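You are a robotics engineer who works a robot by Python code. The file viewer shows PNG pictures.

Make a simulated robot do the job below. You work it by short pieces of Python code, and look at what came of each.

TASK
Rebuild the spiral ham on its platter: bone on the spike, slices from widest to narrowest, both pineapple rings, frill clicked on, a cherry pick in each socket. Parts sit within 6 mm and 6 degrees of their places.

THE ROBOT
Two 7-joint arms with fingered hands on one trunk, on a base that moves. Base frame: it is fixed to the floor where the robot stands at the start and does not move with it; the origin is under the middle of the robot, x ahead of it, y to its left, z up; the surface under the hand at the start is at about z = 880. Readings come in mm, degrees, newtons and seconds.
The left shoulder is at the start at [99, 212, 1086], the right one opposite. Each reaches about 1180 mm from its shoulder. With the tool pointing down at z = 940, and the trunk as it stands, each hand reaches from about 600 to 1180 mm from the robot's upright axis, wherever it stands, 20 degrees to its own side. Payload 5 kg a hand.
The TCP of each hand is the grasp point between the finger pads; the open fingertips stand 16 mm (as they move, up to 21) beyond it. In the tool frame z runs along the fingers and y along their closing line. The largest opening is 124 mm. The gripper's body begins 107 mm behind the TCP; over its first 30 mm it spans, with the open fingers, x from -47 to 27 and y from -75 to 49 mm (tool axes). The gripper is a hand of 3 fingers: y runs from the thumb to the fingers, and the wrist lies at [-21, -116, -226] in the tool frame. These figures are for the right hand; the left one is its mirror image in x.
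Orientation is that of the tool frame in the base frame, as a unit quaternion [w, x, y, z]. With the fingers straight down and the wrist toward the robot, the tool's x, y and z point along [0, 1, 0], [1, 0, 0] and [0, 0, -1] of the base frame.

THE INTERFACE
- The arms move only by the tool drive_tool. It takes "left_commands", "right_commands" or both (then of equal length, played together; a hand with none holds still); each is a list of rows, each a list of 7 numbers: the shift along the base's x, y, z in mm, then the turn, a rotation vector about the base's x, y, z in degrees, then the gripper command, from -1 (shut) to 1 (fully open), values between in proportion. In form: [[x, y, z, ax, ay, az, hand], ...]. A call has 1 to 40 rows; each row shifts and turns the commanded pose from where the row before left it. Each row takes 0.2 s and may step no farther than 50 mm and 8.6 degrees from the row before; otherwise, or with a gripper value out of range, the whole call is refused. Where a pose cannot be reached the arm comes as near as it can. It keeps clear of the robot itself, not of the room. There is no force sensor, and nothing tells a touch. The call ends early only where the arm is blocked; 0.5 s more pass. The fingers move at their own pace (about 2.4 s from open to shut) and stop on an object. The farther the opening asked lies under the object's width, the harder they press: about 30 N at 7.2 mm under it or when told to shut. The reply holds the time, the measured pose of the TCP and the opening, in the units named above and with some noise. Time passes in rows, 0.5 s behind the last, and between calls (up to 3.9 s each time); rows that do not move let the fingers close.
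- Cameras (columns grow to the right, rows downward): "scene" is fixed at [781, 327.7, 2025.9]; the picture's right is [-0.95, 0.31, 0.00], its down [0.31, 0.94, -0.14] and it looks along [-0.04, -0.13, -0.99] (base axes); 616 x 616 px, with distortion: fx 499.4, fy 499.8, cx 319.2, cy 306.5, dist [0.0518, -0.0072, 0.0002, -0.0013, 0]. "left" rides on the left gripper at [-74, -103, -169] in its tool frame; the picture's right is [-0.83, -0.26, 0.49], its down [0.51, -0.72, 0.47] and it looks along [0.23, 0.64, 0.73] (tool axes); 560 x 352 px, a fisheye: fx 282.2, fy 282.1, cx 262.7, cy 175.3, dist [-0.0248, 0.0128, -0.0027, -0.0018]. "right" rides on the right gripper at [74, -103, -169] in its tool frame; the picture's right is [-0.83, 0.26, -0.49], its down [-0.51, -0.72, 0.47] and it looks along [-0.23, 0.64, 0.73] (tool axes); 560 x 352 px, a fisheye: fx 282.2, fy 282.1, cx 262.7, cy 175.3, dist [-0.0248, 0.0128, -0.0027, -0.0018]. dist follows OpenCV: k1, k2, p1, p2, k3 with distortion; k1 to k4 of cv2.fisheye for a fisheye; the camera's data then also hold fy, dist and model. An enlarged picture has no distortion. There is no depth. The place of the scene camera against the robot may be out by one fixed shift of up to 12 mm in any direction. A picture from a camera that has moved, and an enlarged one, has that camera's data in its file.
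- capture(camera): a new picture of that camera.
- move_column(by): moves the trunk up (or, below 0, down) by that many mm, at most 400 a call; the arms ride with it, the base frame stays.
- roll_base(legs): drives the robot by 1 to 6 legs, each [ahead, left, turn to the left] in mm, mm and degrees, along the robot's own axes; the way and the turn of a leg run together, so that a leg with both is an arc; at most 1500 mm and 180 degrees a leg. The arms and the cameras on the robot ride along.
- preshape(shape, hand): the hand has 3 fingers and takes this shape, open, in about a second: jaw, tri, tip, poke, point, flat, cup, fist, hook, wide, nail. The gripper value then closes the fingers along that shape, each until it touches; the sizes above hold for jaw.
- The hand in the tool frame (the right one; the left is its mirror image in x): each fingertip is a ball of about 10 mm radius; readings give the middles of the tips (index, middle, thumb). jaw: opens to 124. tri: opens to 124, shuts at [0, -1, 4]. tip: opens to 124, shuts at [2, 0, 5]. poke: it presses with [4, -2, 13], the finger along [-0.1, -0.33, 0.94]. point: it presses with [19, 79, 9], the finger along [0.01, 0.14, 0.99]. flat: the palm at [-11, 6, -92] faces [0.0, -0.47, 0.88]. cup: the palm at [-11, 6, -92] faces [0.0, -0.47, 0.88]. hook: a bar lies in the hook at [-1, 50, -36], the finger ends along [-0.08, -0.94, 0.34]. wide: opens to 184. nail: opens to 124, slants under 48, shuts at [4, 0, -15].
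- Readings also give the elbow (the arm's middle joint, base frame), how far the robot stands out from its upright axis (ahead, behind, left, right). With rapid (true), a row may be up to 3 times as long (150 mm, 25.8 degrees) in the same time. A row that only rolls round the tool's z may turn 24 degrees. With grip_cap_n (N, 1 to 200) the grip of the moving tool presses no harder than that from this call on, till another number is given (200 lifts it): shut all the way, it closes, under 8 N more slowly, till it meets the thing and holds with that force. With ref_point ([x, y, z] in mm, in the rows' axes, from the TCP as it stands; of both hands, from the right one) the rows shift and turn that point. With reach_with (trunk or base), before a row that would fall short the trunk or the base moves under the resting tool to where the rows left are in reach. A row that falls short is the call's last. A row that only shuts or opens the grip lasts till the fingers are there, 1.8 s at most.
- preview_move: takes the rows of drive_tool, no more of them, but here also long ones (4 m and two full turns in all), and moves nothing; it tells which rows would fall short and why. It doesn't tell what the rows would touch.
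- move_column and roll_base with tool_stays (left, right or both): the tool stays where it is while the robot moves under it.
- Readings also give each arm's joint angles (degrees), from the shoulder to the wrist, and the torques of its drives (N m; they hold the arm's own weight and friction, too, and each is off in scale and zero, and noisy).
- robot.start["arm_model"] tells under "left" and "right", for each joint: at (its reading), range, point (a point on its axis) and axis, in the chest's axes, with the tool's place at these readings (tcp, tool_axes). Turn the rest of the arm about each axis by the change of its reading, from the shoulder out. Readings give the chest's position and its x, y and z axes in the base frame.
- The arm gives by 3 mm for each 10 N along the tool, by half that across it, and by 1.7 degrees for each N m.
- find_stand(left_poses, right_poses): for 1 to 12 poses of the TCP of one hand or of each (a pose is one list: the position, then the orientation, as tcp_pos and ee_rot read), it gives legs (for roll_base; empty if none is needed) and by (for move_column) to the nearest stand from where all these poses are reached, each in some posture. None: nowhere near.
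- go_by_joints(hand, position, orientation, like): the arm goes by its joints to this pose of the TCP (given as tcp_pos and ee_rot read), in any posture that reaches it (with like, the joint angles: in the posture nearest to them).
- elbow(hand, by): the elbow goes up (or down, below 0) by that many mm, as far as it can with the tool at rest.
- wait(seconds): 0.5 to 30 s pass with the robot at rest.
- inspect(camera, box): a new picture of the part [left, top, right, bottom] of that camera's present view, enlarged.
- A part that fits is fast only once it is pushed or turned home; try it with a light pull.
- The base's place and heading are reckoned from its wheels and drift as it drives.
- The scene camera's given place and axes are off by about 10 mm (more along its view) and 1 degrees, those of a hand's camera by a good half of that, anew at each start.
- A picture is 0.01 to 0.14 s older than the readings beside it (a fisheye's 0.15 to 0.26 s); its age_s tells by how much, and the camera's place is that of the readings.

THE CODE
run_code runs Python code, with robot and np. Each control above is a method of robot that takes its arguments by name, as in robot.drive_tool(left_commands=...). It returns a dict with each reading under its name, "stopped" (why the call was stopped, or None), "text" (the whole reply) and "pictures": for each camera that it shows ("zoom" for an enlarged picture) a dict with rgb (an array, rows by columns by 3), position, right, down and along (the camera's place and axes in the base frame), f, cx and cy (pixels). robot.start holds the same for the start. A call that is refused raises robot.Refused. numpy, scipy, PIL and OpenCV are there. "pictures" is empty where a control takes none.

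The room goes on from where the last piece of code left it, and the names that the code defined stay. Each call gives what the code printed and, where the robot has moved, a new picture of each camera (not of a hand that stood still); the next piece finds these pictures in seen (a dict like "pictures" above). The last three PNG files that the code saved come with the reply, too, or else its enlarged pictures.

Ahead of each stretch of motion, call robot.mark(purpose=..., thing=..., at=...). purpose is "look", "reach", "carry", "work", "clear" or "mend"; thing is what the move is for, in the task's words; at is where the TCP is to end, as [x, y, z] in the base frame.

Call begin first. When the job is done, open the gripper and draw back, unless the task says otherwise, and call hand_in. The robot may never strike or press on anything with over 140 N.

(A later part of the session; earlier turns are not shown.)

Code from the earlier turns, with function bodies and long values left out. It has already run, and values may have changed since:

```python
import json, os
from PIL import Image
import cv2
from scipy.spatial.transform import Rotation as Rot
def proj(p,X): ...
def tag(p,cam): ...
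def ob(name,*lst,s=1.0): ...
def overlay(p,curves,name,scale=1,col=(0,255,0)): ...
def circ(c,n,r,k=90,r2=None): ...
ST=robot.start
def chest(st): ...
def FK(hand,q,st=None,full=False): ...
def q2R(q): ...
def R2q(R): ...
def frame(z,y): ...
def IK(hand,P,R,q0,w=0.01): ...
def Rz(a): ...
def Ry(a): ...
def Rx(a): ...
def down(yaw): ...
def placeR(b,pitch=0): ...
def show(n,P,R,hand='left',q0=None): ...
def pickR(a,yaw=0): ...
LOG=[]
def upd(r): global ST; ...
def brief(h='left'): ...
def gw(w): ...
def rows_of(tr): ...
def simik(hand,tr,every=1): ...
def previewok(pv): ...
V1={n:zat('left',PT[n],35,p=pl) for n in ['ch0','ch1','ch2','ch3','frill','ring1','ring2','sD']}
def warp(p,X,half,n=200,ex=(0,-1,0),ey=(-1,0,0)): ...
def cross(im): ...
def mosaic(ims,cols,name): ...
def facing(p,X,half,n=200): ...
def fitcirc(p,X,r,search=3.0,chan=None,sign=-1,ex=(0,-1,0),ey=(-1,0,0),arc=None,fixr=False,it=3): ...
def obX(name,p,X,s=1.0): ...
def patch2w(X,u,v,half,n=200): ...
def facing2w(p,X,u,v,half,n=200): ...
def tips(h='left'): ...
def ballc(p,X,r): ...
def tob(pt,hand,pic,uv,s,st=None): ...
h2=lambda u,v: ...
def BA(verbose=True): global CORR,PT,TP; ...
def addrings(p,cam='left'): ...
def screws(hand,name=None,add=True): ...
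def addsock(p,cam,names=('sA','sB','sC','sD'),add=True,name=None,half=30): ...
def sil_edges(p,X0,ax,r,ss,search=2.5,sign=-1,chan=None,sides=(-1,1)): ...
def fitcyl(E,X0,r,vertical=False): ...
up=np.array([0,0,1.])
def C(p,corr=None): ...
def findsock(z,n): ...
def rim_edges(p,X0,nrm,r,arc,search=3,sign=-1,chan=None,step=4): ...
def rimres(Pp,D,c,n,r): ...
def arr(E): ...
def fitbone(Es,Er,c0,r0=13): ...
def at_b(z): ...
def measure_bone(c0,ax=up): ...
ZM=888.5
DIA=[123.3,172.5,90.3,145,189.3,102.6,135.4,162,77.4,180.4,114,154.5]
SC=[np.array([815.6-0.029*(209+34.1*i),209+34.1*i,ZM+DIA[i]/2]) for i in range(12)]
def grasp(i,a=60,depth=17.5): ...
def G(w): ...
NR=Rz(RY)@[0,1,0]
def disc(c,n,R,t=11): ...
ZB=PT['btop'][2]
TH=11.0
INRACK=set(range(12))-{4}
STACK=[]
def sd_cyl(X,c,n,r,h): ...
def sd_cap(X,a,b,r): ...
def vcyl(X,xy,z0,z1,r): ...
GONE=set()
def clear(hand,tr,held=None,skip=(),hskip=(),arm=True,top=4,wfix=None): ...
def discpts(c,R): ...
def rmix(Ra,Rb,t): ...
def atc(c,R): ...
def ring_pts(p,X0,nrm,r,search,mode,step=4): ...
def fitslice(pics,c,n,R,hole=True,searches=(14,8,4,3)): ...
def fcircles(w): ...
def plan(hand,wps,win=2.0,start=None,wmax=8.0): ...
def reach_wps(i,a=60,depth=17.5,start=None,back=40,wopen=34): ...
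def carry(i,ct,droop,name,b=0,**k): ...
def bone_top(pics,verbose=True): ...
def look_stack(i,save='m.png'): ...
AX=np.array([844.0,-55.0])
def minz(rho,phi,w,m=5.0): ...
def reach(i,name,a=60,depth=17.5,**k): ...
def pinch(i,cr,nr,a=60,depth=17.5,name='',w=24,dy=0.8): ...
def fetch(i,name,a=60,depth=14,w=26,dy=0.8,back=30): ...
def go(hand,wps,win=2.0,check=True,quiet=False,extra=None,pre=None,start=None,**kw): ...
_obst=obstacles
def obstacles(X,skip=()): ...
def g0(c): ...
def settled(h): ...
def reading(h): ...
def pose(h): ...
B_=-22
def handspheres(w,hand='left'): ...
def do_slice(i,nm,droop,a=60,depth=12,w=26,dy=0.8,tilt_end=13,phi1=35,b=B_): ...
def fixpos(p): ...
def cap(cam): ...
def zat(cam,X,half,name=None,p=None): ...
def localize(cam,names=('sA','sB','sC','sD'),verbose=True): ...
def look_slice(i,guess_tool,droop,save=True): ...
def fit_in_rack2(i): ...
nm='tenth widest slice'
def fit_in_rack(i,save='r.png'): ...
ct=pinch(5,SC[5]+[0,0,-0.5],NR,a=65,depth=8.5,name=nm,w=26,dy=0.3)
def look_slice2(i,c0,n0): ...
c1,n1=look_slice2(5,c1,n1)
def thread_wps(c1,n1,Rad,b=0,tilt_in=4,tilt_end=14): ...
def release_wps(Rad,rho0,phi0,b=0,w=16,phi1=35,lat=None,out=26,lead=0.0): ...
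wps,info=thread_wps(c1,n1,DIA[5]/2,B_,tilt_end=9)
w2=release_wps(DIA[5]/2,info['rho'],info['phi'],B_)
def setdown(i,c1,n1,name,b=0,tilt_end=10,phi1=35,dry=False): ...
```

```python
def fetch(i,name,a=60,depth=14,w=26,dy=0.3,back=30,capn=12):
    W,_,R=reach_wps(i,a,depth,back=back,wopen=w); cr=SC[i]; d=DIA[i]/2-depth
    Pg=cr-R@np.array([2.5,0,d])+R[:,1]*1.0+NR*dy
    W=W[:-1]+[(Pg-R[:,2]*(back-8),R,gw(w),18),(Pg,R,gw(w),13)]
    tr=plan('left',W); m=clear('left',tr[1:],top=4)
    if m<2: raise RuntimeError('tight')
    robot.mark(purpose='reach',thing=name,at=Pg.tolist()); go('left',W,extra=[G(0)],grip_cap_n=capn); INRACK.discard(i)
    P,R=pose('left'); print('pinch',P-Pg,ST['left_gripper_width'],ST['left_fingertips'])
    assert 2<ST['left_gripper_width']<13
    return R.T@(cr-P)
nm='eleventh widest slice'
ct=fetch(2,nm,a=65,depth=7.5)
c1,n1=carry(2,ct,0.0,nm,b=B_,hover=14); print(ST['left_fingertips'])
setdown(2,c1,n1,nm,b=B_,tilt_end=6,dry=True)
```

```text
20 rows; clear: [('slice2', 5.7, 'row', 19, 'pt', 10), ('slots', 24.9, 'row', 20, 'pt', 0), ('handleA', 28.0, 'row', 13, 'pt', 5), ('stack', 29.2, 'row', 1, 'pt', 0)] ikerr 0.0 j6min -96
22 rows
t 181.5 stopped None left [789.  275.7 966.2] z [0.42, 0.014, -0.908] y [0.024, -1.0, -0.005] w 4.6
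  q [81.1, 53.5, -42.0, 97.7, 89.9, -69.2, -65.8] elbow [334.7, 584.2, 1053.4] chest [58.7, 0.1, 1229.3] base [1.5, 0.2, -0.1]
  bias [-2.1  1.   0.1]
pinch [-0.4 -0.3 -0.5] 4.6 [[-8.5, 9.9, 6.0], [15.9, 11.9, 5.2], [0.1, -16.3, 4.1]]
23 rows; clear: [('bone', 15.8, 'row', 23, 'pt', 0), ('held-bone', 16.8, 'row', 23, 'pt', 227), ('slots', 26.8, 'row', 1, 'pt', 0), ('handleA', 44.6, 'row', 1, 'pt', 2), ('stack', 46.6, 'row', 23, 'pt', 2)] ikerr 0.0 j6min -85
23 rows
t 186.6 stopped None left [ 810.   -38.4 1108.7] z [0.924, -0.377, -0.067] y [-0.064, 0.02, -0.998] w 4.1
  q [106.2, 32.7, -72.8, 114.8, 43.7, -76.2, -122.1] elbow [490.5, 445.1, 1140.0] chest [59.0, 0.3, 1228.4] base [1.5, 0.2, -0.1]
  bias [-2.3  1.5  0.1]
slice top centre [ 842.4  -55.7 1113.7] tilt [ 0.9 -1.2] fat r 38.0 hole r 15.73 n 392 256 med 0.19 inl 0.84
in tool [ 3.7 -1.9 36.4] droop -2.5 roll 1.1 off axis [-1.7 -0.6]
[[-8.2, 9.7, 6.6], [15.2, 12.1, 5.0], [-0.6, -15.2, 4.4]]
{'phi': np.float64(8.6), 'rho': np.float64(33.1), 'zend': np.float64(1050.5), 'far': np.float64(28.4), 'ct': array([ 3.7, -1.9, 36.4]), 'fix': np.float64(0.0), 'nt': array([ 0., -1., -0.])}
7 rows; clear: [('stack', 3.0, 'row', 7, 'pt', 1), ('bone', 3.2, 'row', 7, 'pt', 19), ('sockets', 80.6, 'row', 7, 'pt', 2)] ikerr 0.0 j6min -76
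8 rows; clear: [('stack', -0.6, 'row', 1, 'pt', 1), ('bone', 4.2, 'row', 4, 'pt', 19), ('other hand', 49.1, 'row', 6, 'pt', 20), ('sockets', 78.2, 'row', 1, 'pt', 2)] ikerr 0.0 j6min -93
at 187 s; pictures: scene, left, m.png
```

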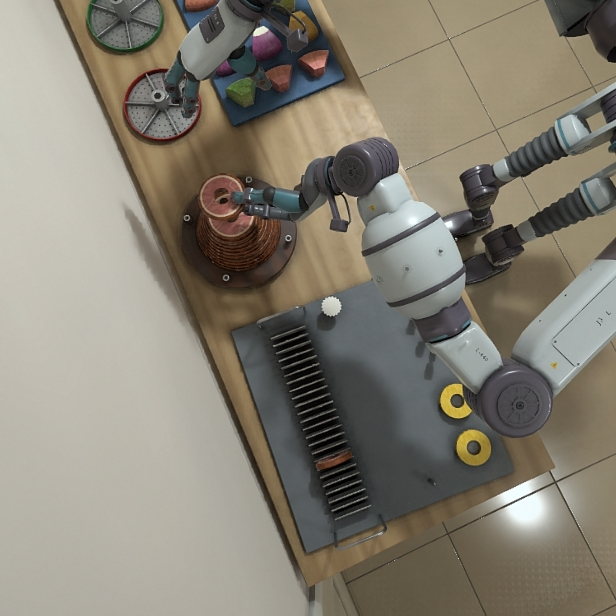

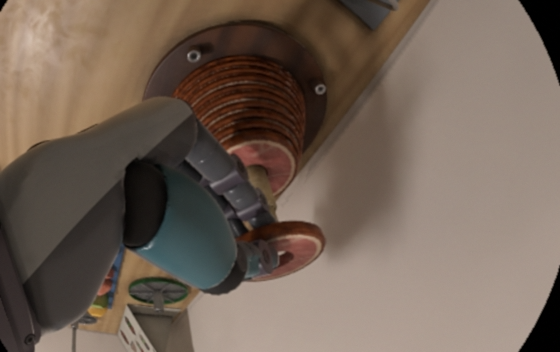

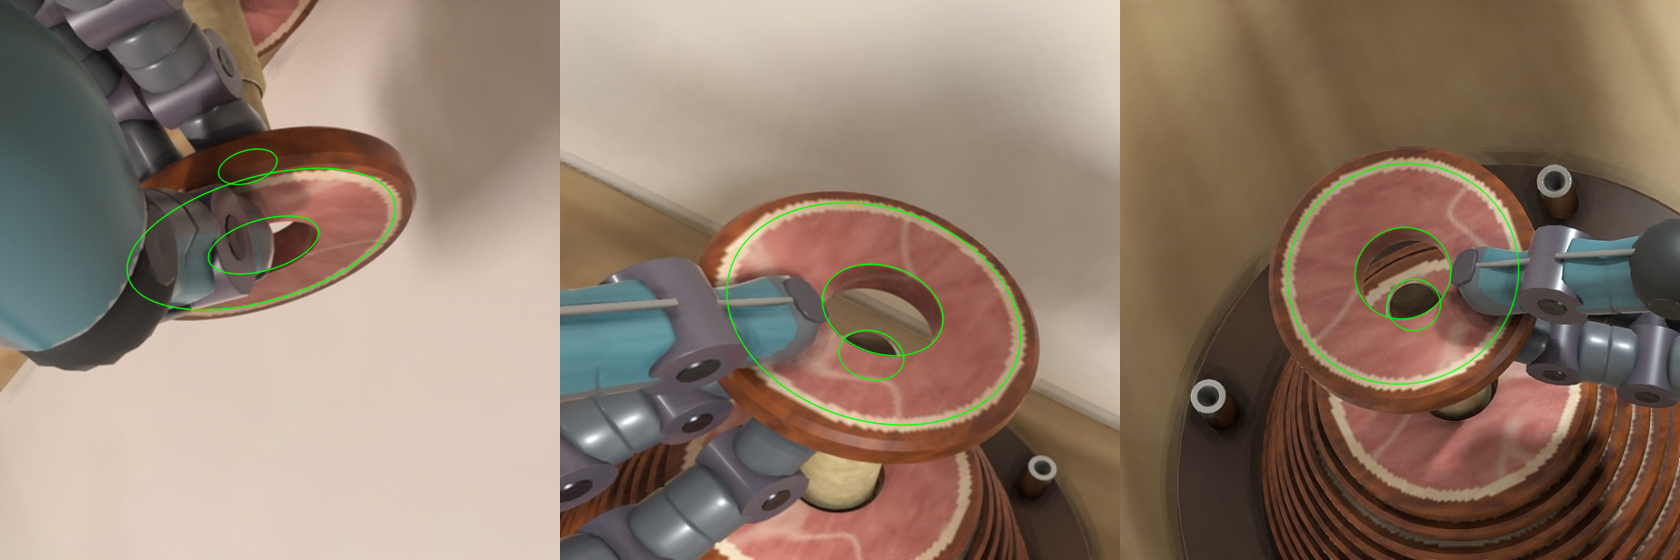

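```python
setdown(2,c1,n1,nm,b=B_,tilt_end=5); os.replace('m.png','s.png')
nm='narrowest slice'
ct=fetch(8,nm,a=65,depth=4.0)
c1,n1=carry(8,ct,0.0,nm,b=B_,hover=14); print(ST['left_fingertips'])
setdown(8,c1,n1,nm,b=B_,tilt_end=3,dry=True)
```

```text
{'phi': np.float64(7.6), 'rho': np.float64(32.9), 'zend': np.float64(1051.4), 'far': np.float64(30.0), 'ct': array([ 3.7, -1.9, 36.4]), 'fix': np.float64(0.0), 'nt': array([ 0., -1., -0.])}
7 rows; clear: [('stack', 3.0, 'row', 7, 'pt', 1), ('bone', 3.6, 'row', 7, 'pt', 19), ('sockets', 80.2, 'row', 7, 'pt', 2)] ikerr 0.0 j6min -76
  bias [-2.3  1.6  0.1]
slice top centre [ 844.3  -56.1 1057.2] tilt [ 5.5 -2.7] fat r 38.1 hole r 15.81 n 387 217 med 0.15 inl 0.86
in tool [ 4.7 -2.4 36.4] droop -1.7 roll 0.5 off axis [-0.2 -0.9]
8 rows; clear: [('stack', -0.4, 'row', 1, 'pt', 1), ('bone', 4.5, 'row', 4, 'pt', 19), ('other hand', 51.9, 'row', 6, 'pt', 20)] ikerr 0.0 j6min -93
8 rows
t 190.3 stopped None left [ 788.3  -27.7 1040.6] z [0.76, -0.306, -0.574] y [-0.533, 0.213, -0.819] w 14.2
  q [109.8, 27.0, -73.1, 102.2, 70.8, -92.5, -130.5] elbow [513.6, 397.6, 1162.2] chest [58.9, 0.3, 1228.4] base [1.5, 0.2, -0.1]
  bias [-2.   2.1  0.1]
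slice top centre [ 843.6  -55.9 1022.9] tilt [ 0.1 -0.1] fat r 38.1 hole r 15.80 n 157 0 med 0.17 inl 0.96
bone top [-0.   0.2] r 9.71 med 0.12
top z 1022.9 (expected 1023.0), off axis [-0.4 -0.9]
21 rows; clear: [('slice8', 5.8, 'row', 20, 'pt', 10), ('slots', 15.8, 'row', 21, 'pt', 0), ('stack', 28.5, 'row', 1, 'pt', 5), ('handleA', 31.2, 'row', 10, 'pt', 5)] ikerr 0.0 j6min -95
23 rows
t 196.2 stopped None left [784.5 479.2 957.4] z [0.418, 0.012, -0.908] y [0.029, -1.0, 0.0] w 5.7
  q [82.4, 65.5, -44.6, 82.9, 107.6, -70.9, -89.5] elbow [270.3, 637.4, 1108.8] chest [59.0, 0.2, 1228.3] base [1.5, 0.2, -0.1]
  bias [-2.2  0.6 -0. ]
pinch [-0.2 -1.4 -0.2] 5.7 [[-9.0, 12.5, 4.2], [16.3, 13.7, 4.7], [-0.3, -12.7, 3.4]]
24 rows; clear: [('bone', 13.3, 'row', 24, 'pt', 0), ('held-bone', 16.1, 'row', 24, 'pt', 227), ('slots', 18.4, 'row', 1, 'pt', 0), ('stack', 38.9, 'row', 24, 'pt', 2), ('table', 52.5, 'row', 1, 'pt', 0)] ikerr 0.0 j6min -82
24 rows
t 201.4 stopped None left [ 812.8  -39.6 1108.5] z [0.923, -0.377, -0.073] y [-0.067, 0.028, -0.997] w 5.5
  q [105.5, 32.0, -72.0, 113.9, 43.5, -76.7, -123.2] elbow [492.7, 437.9, 1136.1] chest [58.3, 0.4, 1228.9] base [1.5, 0.2, -0.1]
  bias [-2.1  1.2 -0.1]
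slice top centre [ 842.2  -55.3 1112.3] tilt [ 0.8 -1.4] fat r 32.0 hole r 15.76 n 385 247 med 0.17 inl 0.84
in tool [ 3.4 -0.7 33.1] droop -2.9 roll 0.9 off axis [-1.9 -0.2]
[[-9.0, 12.5, 4.2], [16.3, 13.7, 4.7], [-0.3, -12.7, 3.4]]
{'phi': np.float64(5.9), 'rho': np.float64(29.2), 'zend': np.float64(1062.9), 'far': np.float64(32.4), 'ct': array([ 3.4, -0.7, 33.1]), 'fix': np.float64(0.0), 'nt': array([ 0., -1., -0.])}
6 rows; clear: [('bone', 2.7, 'row', 6, 'pt', 19), ('stack', 3.1, 'row', 6, 'pt', 6), ('sockets', 91.3, 'row', 6, 'pt', 2)] ikerr 0.0 j6min -77
8 rows; clear: [('stack', -0.6, 'row', 1, 'pt', 6), ('bone', 2.5, 'row', 1, 'pt', 19), ('other hand', 43.8, 'row', 8, 'pt', 20), ('sockets', 88.8, 'row', 1, 'pt', 2)] ikerr 0.0 j6min -94
at 201 s; pictures: scene, left, m0.png, s.png, m.png
```

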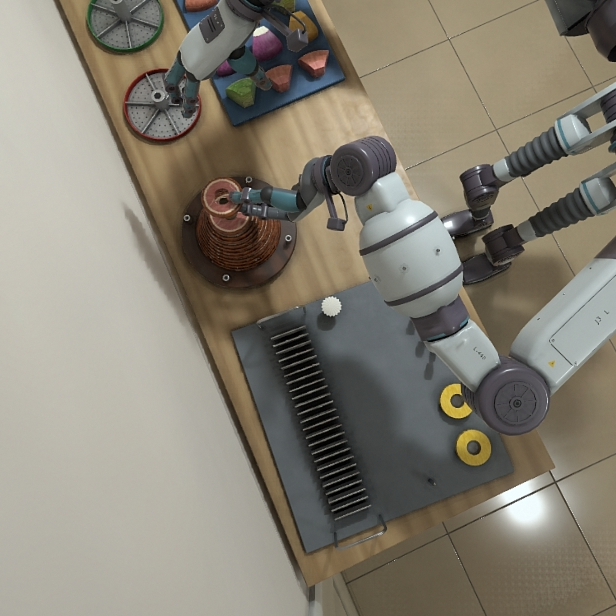

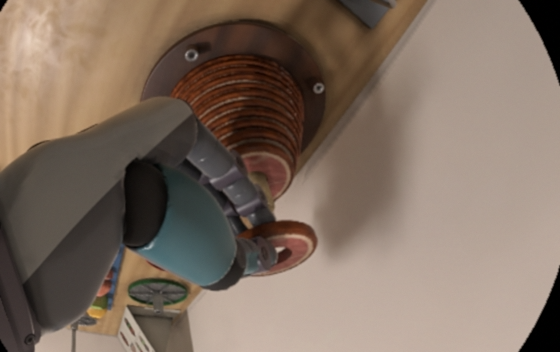

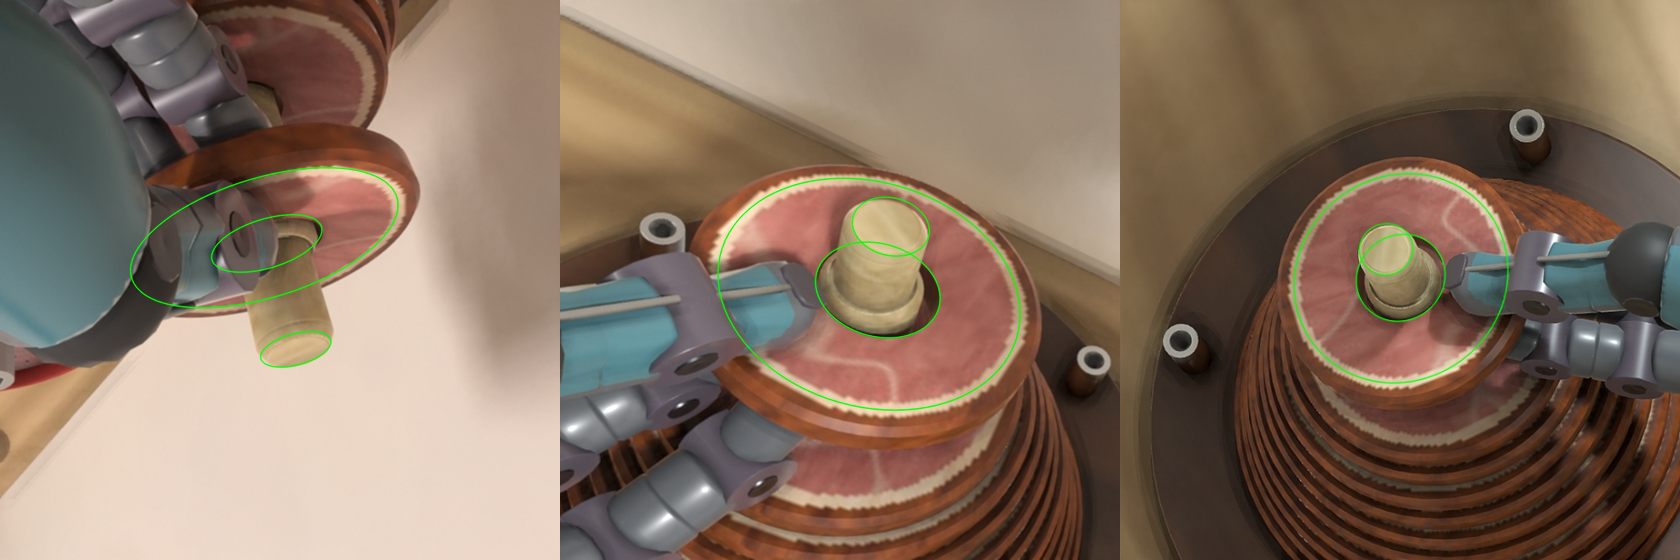

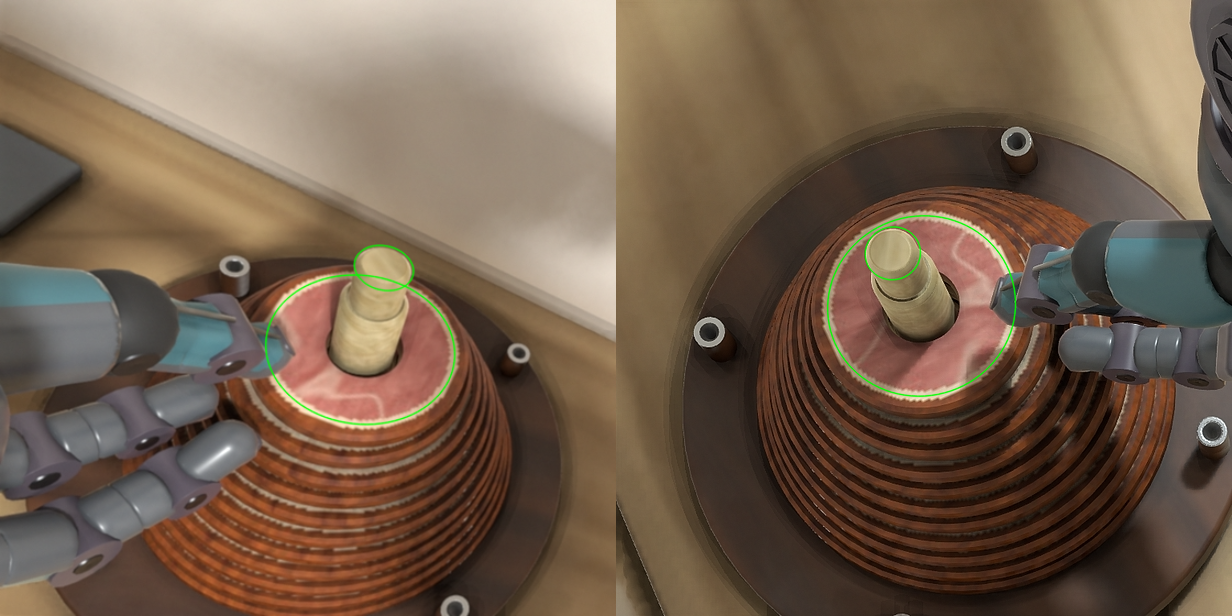

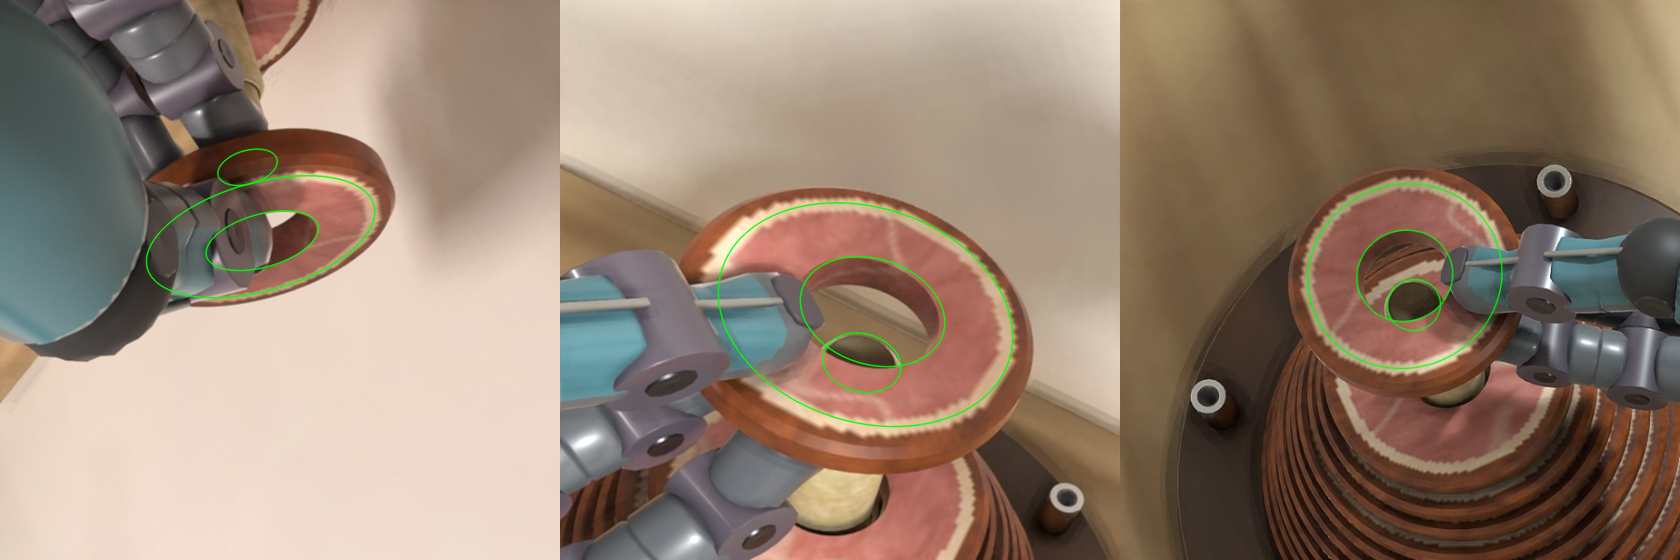

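```python
setdown(8,c1,n1,nm,b=B_,tilt_end=3)
```

```text
{'phi': np.float64(5.9), 'rho': np.float64(29.2), 'zend': np.float64(1062.9), 'far': np.float64(32.4), 'ct': array([ 3.4, -0.7, 33.1]), 'fix': np.float64(0.0), 'nt': array([ 0., -1., -0.])}
6 rows; clear: [('bone', 2.7, 'row', 6, 'pt', 19), ('stack', 3.1, 'row', 6, 'pt', 6), ('sockets', 91.3, 'row', 6, 'pt', 2)] ikerr 0.0 j6min -77
  bias [-2.6  1.2  0.7]
slice top centre [ 843.2  -55.  1070.3] tilt [ 2.5 -3.2] fat r 31.9 hole r 15.74 n 358 225 med 0.17 inl 0.87
in tool [ 3.3 -1.6 32.4] droop -2.0 roll 2.1 off axis [-1.1  0.3]
7 rows; clear: [('stack', 0.3, 'row', 1, 'pt', 1), ('bone', 3.2, 'row', 1, 'pt', 19), ('other hand', 46.2, 'row', 7, 'pt', 20)] ikerr 0.0 j6min -94
7 rows
t 204.6 stopped None left [ 794.2  -31.3 1050.9] z [0.758, -0.306, -0.577] y [-0.533, 0.22, -0.817] w 13.4
  q [110.4, 26.1, -72.8, 101.0, 71.2, -93.2, -131.1] elbow [515.4, 393.0, 1164.5] chest [57.2, -0.1, 1229.2] base [1.5, 0.2, -0.1]
  bias [-2.2  1.1  0. ]
slice top centre [ 844.1  -55.2 1033.8] tilt [ 0.2 -0.5] fat r 32.0 hole r 15.80 n 153 0 med 0.19 inl 0.94
bone top [-0.   0.2] r 9.70 med 0.12
top z 1033.8 (expected 1033.9), off axis [ 0.1 -0.2]
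at 205 s; pictures: scene, left, m0.png, m.png
```

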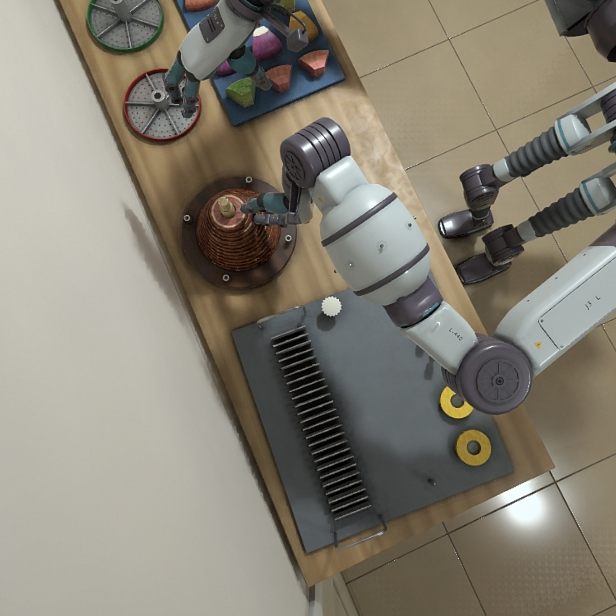

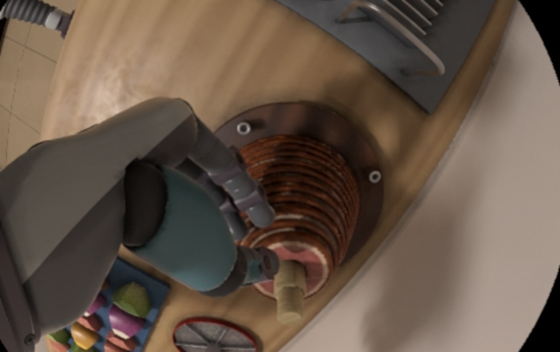

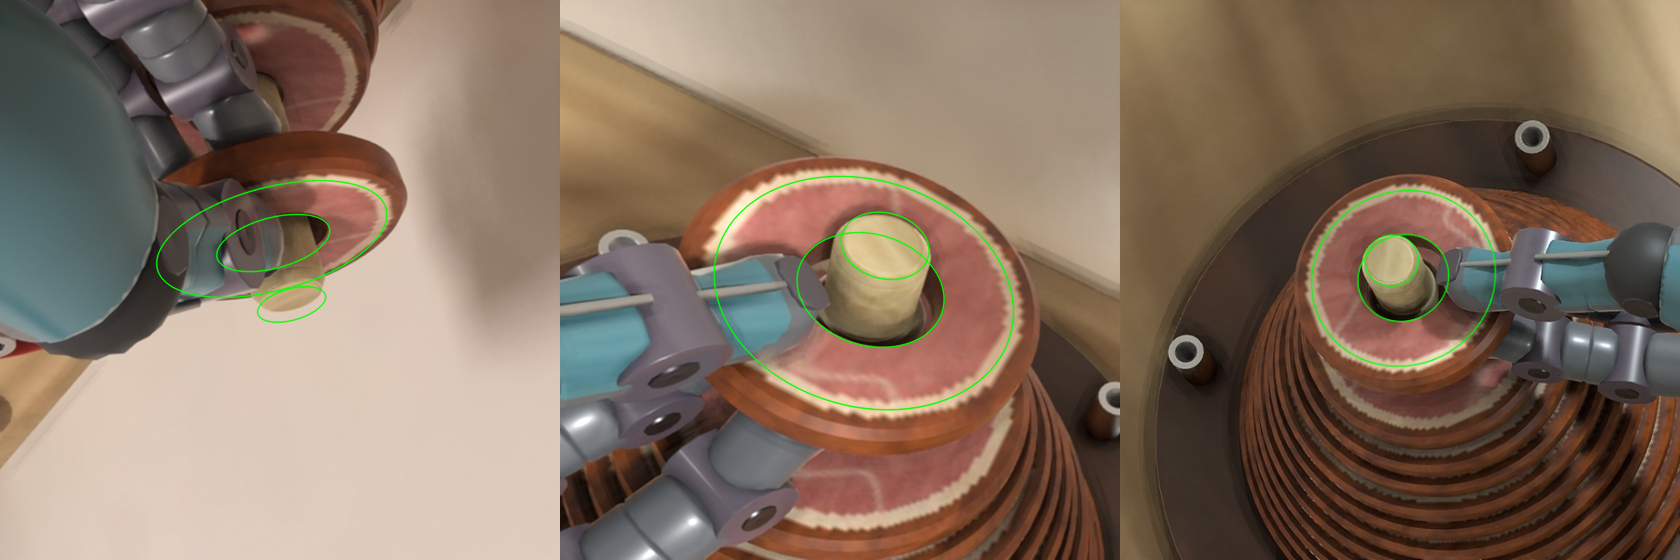

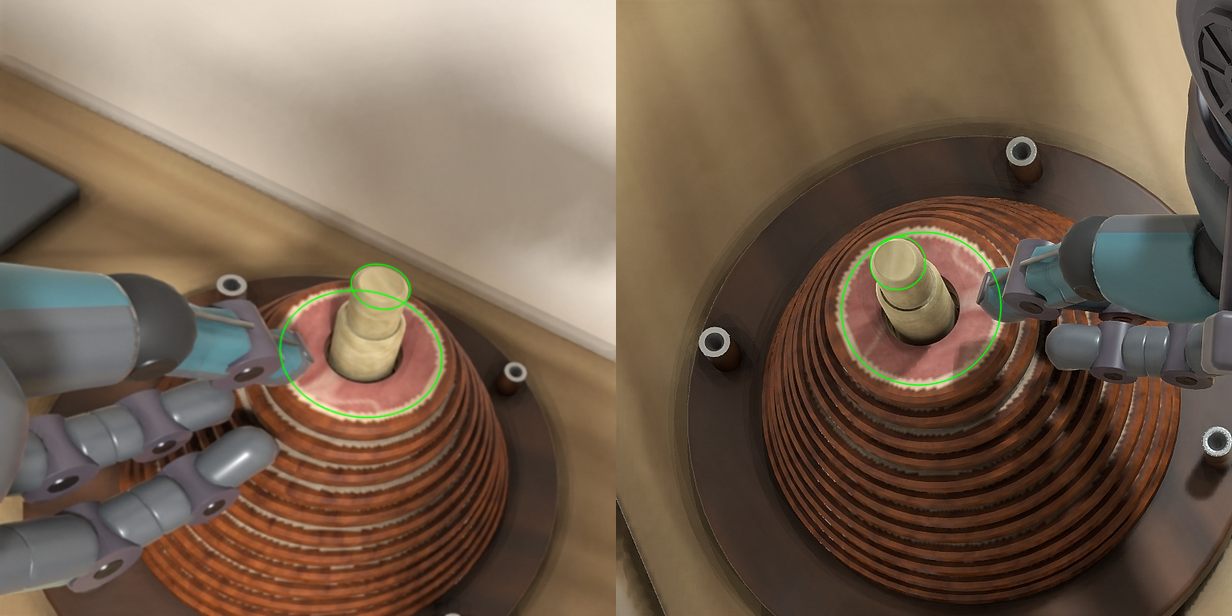

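```python
pl=localize('left'); pr=localize('right'); ps=localize('scene')
X=np.r_[AX,1062.]
A=zat('left',X,45,None,pl);B=zat('right',X,32,None,pr)
cur=[circ(np.r_[AX,z],up,r) for z,r in((1062,10.3),(ZB,8.5),(1033.8,15.7))]
overlay(A,cur,'a_.png'); overlay(B,cur,'b_.png')
ims=[np.array(Image.open(n)) for n in('a_.png','b_.png')]; os.remove('a_.png');os.remove('b_.png')
ims+=[cv2.resize(V1['ring1']['rgb'],(560,560)),cv2.resize(zat('scene',PT['ring2'],30,None,ps)['rgb'],(560,560))]
mosaic(ims,2,'a.png'); print(PT['ring1'],PT['ring2'],PT['frill'],[PT['ch%d'%i] for i in range(4)])
```

```text
left tied to ['sC', 'sD'] [0.36, -0.22, -0.44, 1.48, 1.61, 1.03] res 0.22
right tied to ['sA', 'sB', 'sC'] [-0.04, -0.14, 0.06, 0.57, -0.04, 0.12] res 0.05
scene tied to ['sA', 'sB', 'sC', 'sD'] [0.01, 0.01, -0.03, -0.03, -0.1, 0.27] res 0.12
[511.6 453.4 906.3] [513.7 554.4 906.2] [702.7 177.8 927.9] [array([523.8, 185. , 950.8]), array([524.3, 236.2, 950.9]), array([522.3, 286.7, 950.8]), array([520.8, 336.5, 950.8])]
at 205 s; pictures: a.png
```

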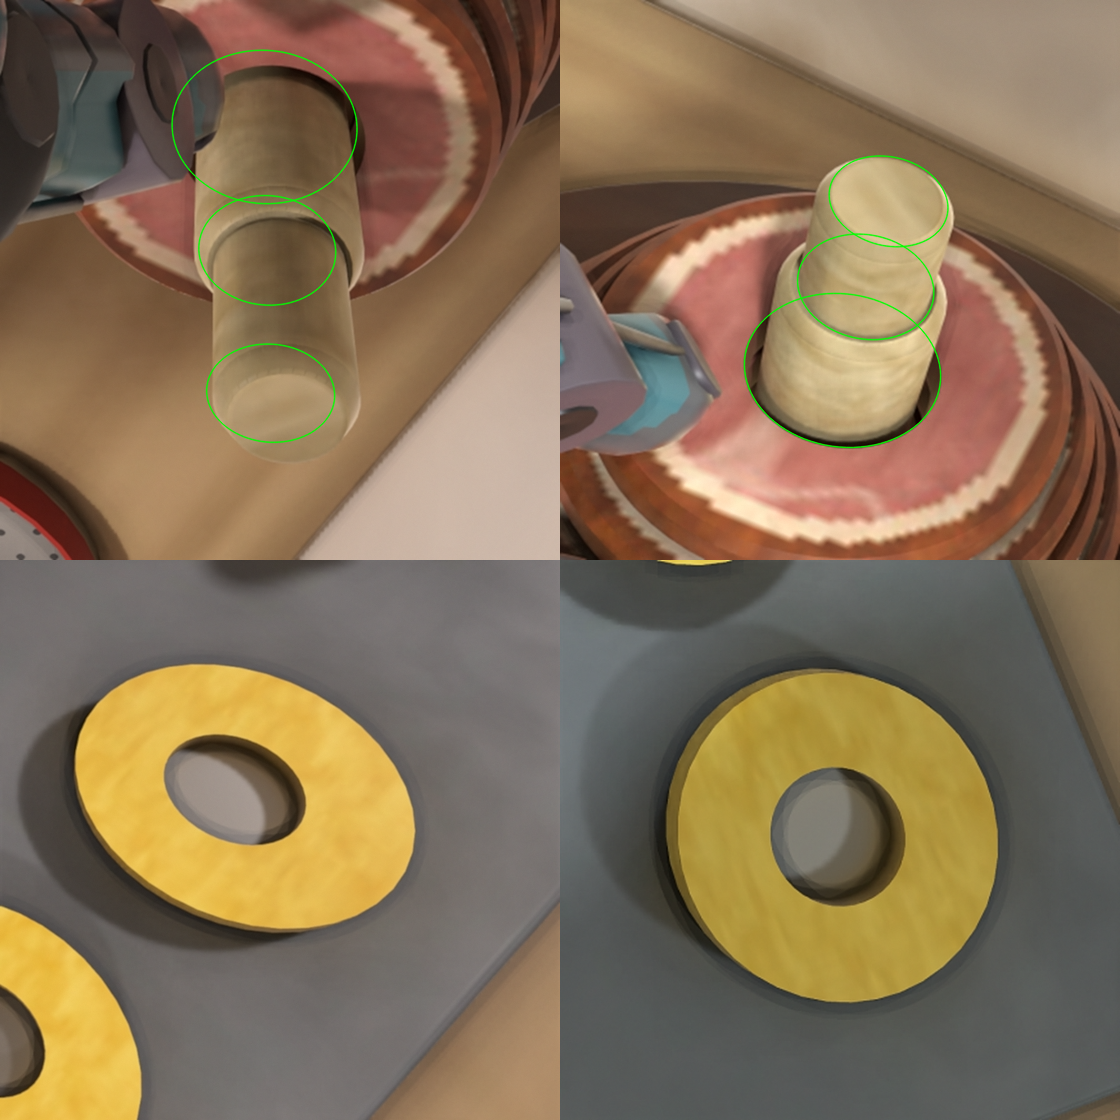

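```python
def obstacles(X,skip=()):
    D=_obst(X,skip)
    for nm,y,x0 in(('handleA',167.2,760.5),('handleB',620,747)):
        if nm in D: D[nm]=np.min([sd_cap(X,[x0,y,ZM],[x0,y,998.5],3.5),sd_cap(X,[x0+100,y+3,ZM],[x0+100,y+3,998.5],3.5),sd_cap(X,[x0,y,998.5],[x0+100,y+3,998.5],3.5)],axis=0)
    for n in('ring1','ring2'):
        if n not in GONE and n not in skip: D[n]=vcyl(X,PT[n],ZM,PT[n][2],36.5)
    if 'table' in D: D['table']=X[:,2]-890.5
    return D
Rr_=down(-60); ring_t=np.array([2.5,0.8,8.0])
def ringP(c): return np.r_[c[:2],909.3]-(Rr_@ring_t)*[1,1,0]
Pg=ringP(PT['ring1']); P,R=pose('left'); g=gw(90)
wps=[(P+[-28,22,20],rmix(R,Rr_,.04),gw(16),25),([680,130,1090],rmix(R,Rr_,.4),g,45),([550,390,1030],rmix(R,Rr_,.9),g,45),(Pg+[0,-3,70],Rr_,g,35),(Pg+[0,0,42],Rr_,g,16)]
tr=plan('left',wps); m=clear('left',tr[1:],top=6); simik('left',tr,4)
clear('left',plan('left',[(Pg,Rr_,g,14)],start=wps[-1][:2]),arm=False)
```

```text
23 rows; clear: [('stack', 21.6, 'row', 1, 'pt', 5), ('bone', 24.8, 'row', 1, 'pt', 19), ('ring1', 32.4, 'row', 23, 'pt', 19), ('ch3', 34.2, 'row', 20, 'pt', 0), ('ring2', 34.7, 'row', 23, 'pt', 19), ('table', 42.3, 'row', 23, 'pt', 19)] ikerr 0.0 j6min -97
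0 [ 794.2  -31.3 1050.9] -0.74 [ 110.5   26.   -72.8  100.6   71.3  -93.2 -131.5] 0.0 elb [ 516.6  390.9 1166.7]
4 [ 748.9   18.6 1074.7] 0.45 [ 109.7   31.3  -68.   107.3   77.1  -96.6 -114.8] 0.0 elb [ 497.8  431.5 1166.6]
8 [ 697.4  101.9 1086.1] 0.45 [106.5  40.4 -60.7 113.   85.8 -96.4 -87.7] 0.0 elb [ 454.6  497.6 1155.8]
12 [ 643.   204.1 1072.9] 0.45 [100.3  54.9 -54.1 118.5  93.6 -90.1 -65.8] 0.0 elb [ 365.   586.3 1145.4]
16 [ 587.   315.9 1047.1] 0.45 [ 91.6  74.3 -50.  121.  102.8 -77.5 -51.3] 0.0 elb [ 224.1  664.7 1169.2]
20 [ 528.4  421.5 1003.3] 0.45 [ 84.   94.4 -55.4 120.1 115.2 -60.3 -47.1] 0.0 elb [  80.5  690.9 1240.5]
24 [509.1 452.8 951.3] 0.45 [ 80.9  98.7 -61.8 118.8 118.5 -52.4 -50.6] 0.0 elb [  52.7  689.3 1258.3]
5 rows; clear: [('table', 0.3, 'row', 5, 'pt', 19), ('ring1', 8.4, 'row', 5, 'pt', 10), ('ring2', 15.3, 'row', 5, 'pt', 10), ('ch3', 31.6, 'row', 5, 'pt', 2)] ikerr 0
at 205 s; pictures: none, as the robot has not moved
```

```python
robot.mark(purpose='reach',thing='first pineapple ring',at=Pg.tolist()); go('left',wps,grip_cap_n=14); print(ST['left_fingertips'])
```

```text
24 rows
t 209.9 stopped None left [509.2 453.  951.7] z [-0.001, 0.002, -1.0] y [0.497, -0.868, -0.002] w 89.4
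  q [77.8, 98.9, -59.4, 118.9, 118.8, -51.9, -51.0] elbow [52.7, 692.0, 1264.6] chest [57.0, -0.6, 1229.8] base [1.5, 0.2, -0.1]
  bias [-2.1  1.3  0.4]
[[-7.2, 54.8, 5.2], [14.9, 53.7, 4.4], [-0.5, -55.5, 3.1]]
at 210 s; pictures: scene, left
```

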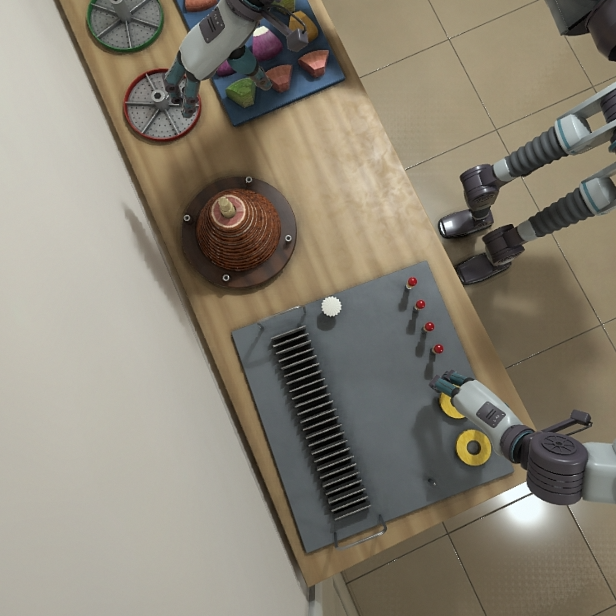

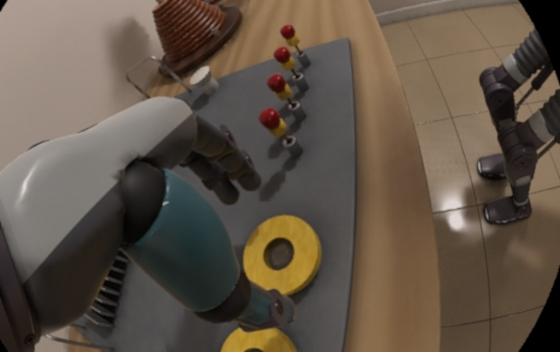

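```python
pl=cap('left'); ps=cap('scene'); screws('left',add=False)
for n in('ring1','ring2'):
    u,v=proj(C(pl),PT[n]); print(n,u,v)
    if 40<u<520 and 40<v<330:
        z=zat('left',PT[n],80,None,pl); X,r,e=fitcirc(z,PT[n],36.5,3,chan=[.5,.5,-.3]); X2,r2,e2=fitcirc(z,X,15.3,2,chan=[.5,.5,-.3],sign=1); print(X-PT[n],r,e,X2-PT[n],r2,e2)
A=zat('left',PT['ring1'],100,None,pl); c=PT['ring1']
overlay(A,[circ(c,up,36.4),circ(c-[0,0,11],up,36.4),circ(c,up,15.3)]+[ballc(A,X,10) for X in tips()],'a.png',2)
B=zat('left',PT['ch3']-[0,0,25],55,None,pl); mosaic([cross(facing(B,PT['ch3']-[0,0,25],45,700))],1,'b.png')
```

```text
screws [([-0.7, -0.2, 0.0], 0.86), ([-0.7, -0.3, -0.0], 0.81), ([-0.7, -0.2, 0.0], 0.76), ([-0.7, -0.3, -0.0], 0.77)]
ring1 279.5477431630538 252.47540017745396
[1.1 1.1 0. ] 36.343246242042525 0.06706735311484735 [1.  1.1 0. ] 15.243791140452 0.035427075658278184
ring2 254.98226488432834 363.1022720351682
at 210 s; pictures: a.png, b.png
```

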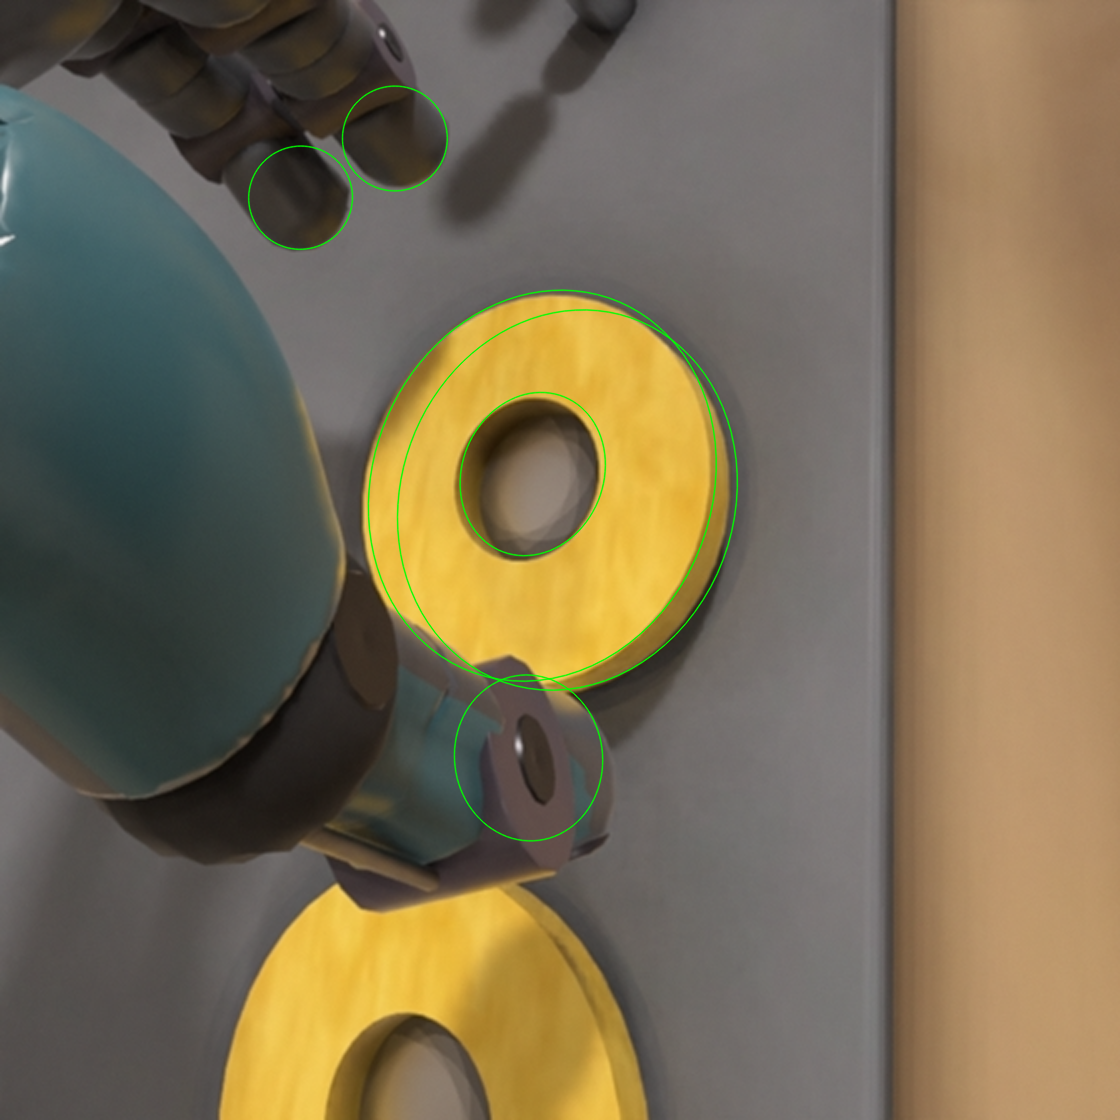

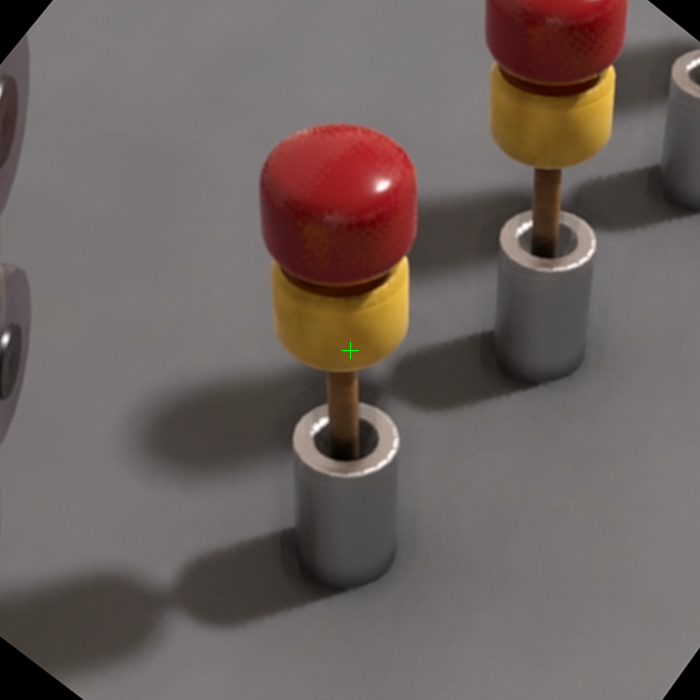

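```python
VP={i:zat('left',PT['ch%d'%i]-[0,0,25],45,None,pl) for i in range(4)}; VF=zat('left',PT['frill']-[0,0,15],35,None,pl)
Pg=ringP(PT['ring1']+[0.6,0.6,0])
robot.mark(purpose='reach',thing='first pineapple ring',at=Pg.tolist())
go('left',[(Pg+[0,0,10],Rr_,gw(86),16),(Pg,Rr_,gw(86),8)],extra=[G(0)]); print(Pg,ST['left_fingertips'],ST['left_joint torques'],LOG[-2]['left_joint torques'])
```

```text
7 rows
t 212.9 stopped None left [509.6 453.8 909.3] z [0.001, -0.002, -1.0] y [0.502, -0.865, 0.002] w 61.0
  q [75.2, 97.8, -62.2, 118.1, 117.8, -47.4, -53.4] elbow [62.9, 689.8, 1256.1] chest [57.2, -0.6, 1229.8] base [1.5, 0.2, -0.1]
  bias [-2.2  1.6  0.4]
[509.7 453.4 909.3] [[-9.6, 39.3, 5.0], [15.7, 40.6, 5.2], [-0.5, -42.4, 3.9]] [13.96, 21.87, 17.73, 0.1, 0.91, 0.6, 0.06] [12.94, 20.91, 18.21, -0.69, 0.73, 0.68, -0.01]
at 213 s; pictures: scene, left, 910_zoom.png, 911_zoom.png, 912_zoom.png
```

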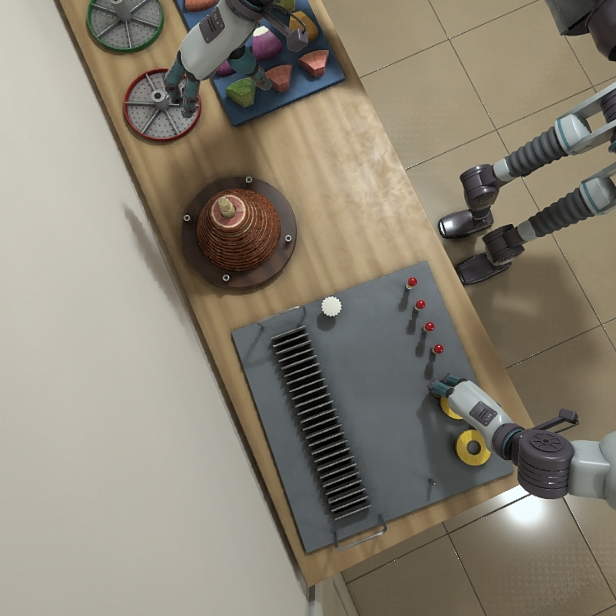

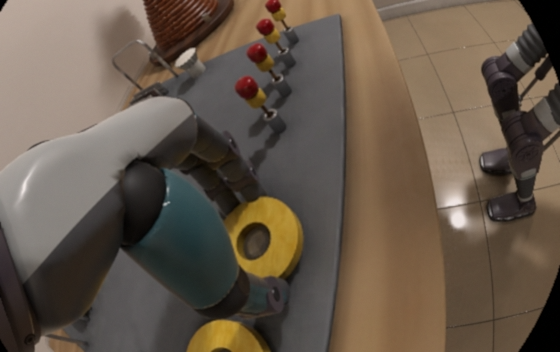

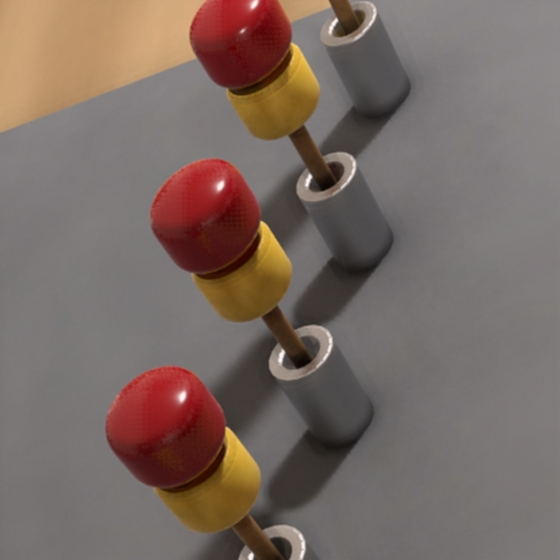

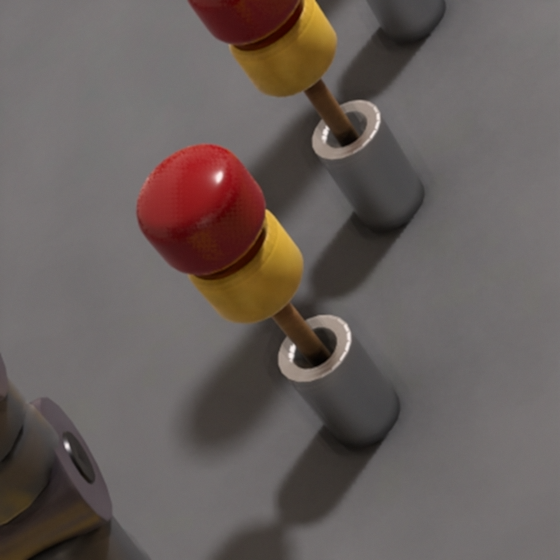

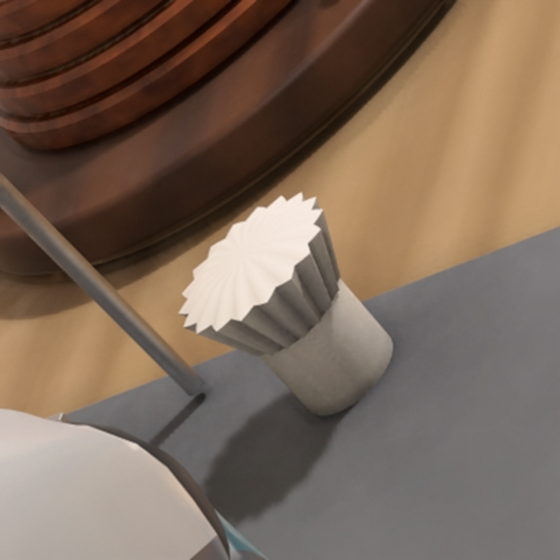

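```python
pl=cap('left'); A=zat('left',PT['ring1'],85,None,pl); c=PT['ring1']
X,r,e=fitcirc(A,c,36.5,3,chan=[.5,.5,-.3]); X2,r2,e2=fitcirc(A,X,15.3,2,chan=[.5,.5,-.3],sign=1); print(X-c,r,e,X2-c,r2,e2)
overlay(A,[circ(X2,up,36.4),circ(X2-[0,0,10],up,36.4)]+[ballc(A,X,10) for X in tips()],'a.png',2)
P,R=pose('left'); print(R.T@(X2-P))
VP2={i:zat('left',PT['ch%d'%i]-[0,0,25],45,None,pl) for i in (2,3)}
Cc=zat('scene',PT['ring1'],40,'b.png')
```

```text
[0.8 2.7 0. ] 36.69039709599758 0.2297020790274189 [0.7 2.6 0. ] 15.356561829126672 0.03387093404734198
[ 3.4 -0.6  3. ]
at 213 s; pictures: a.png, b.png
```

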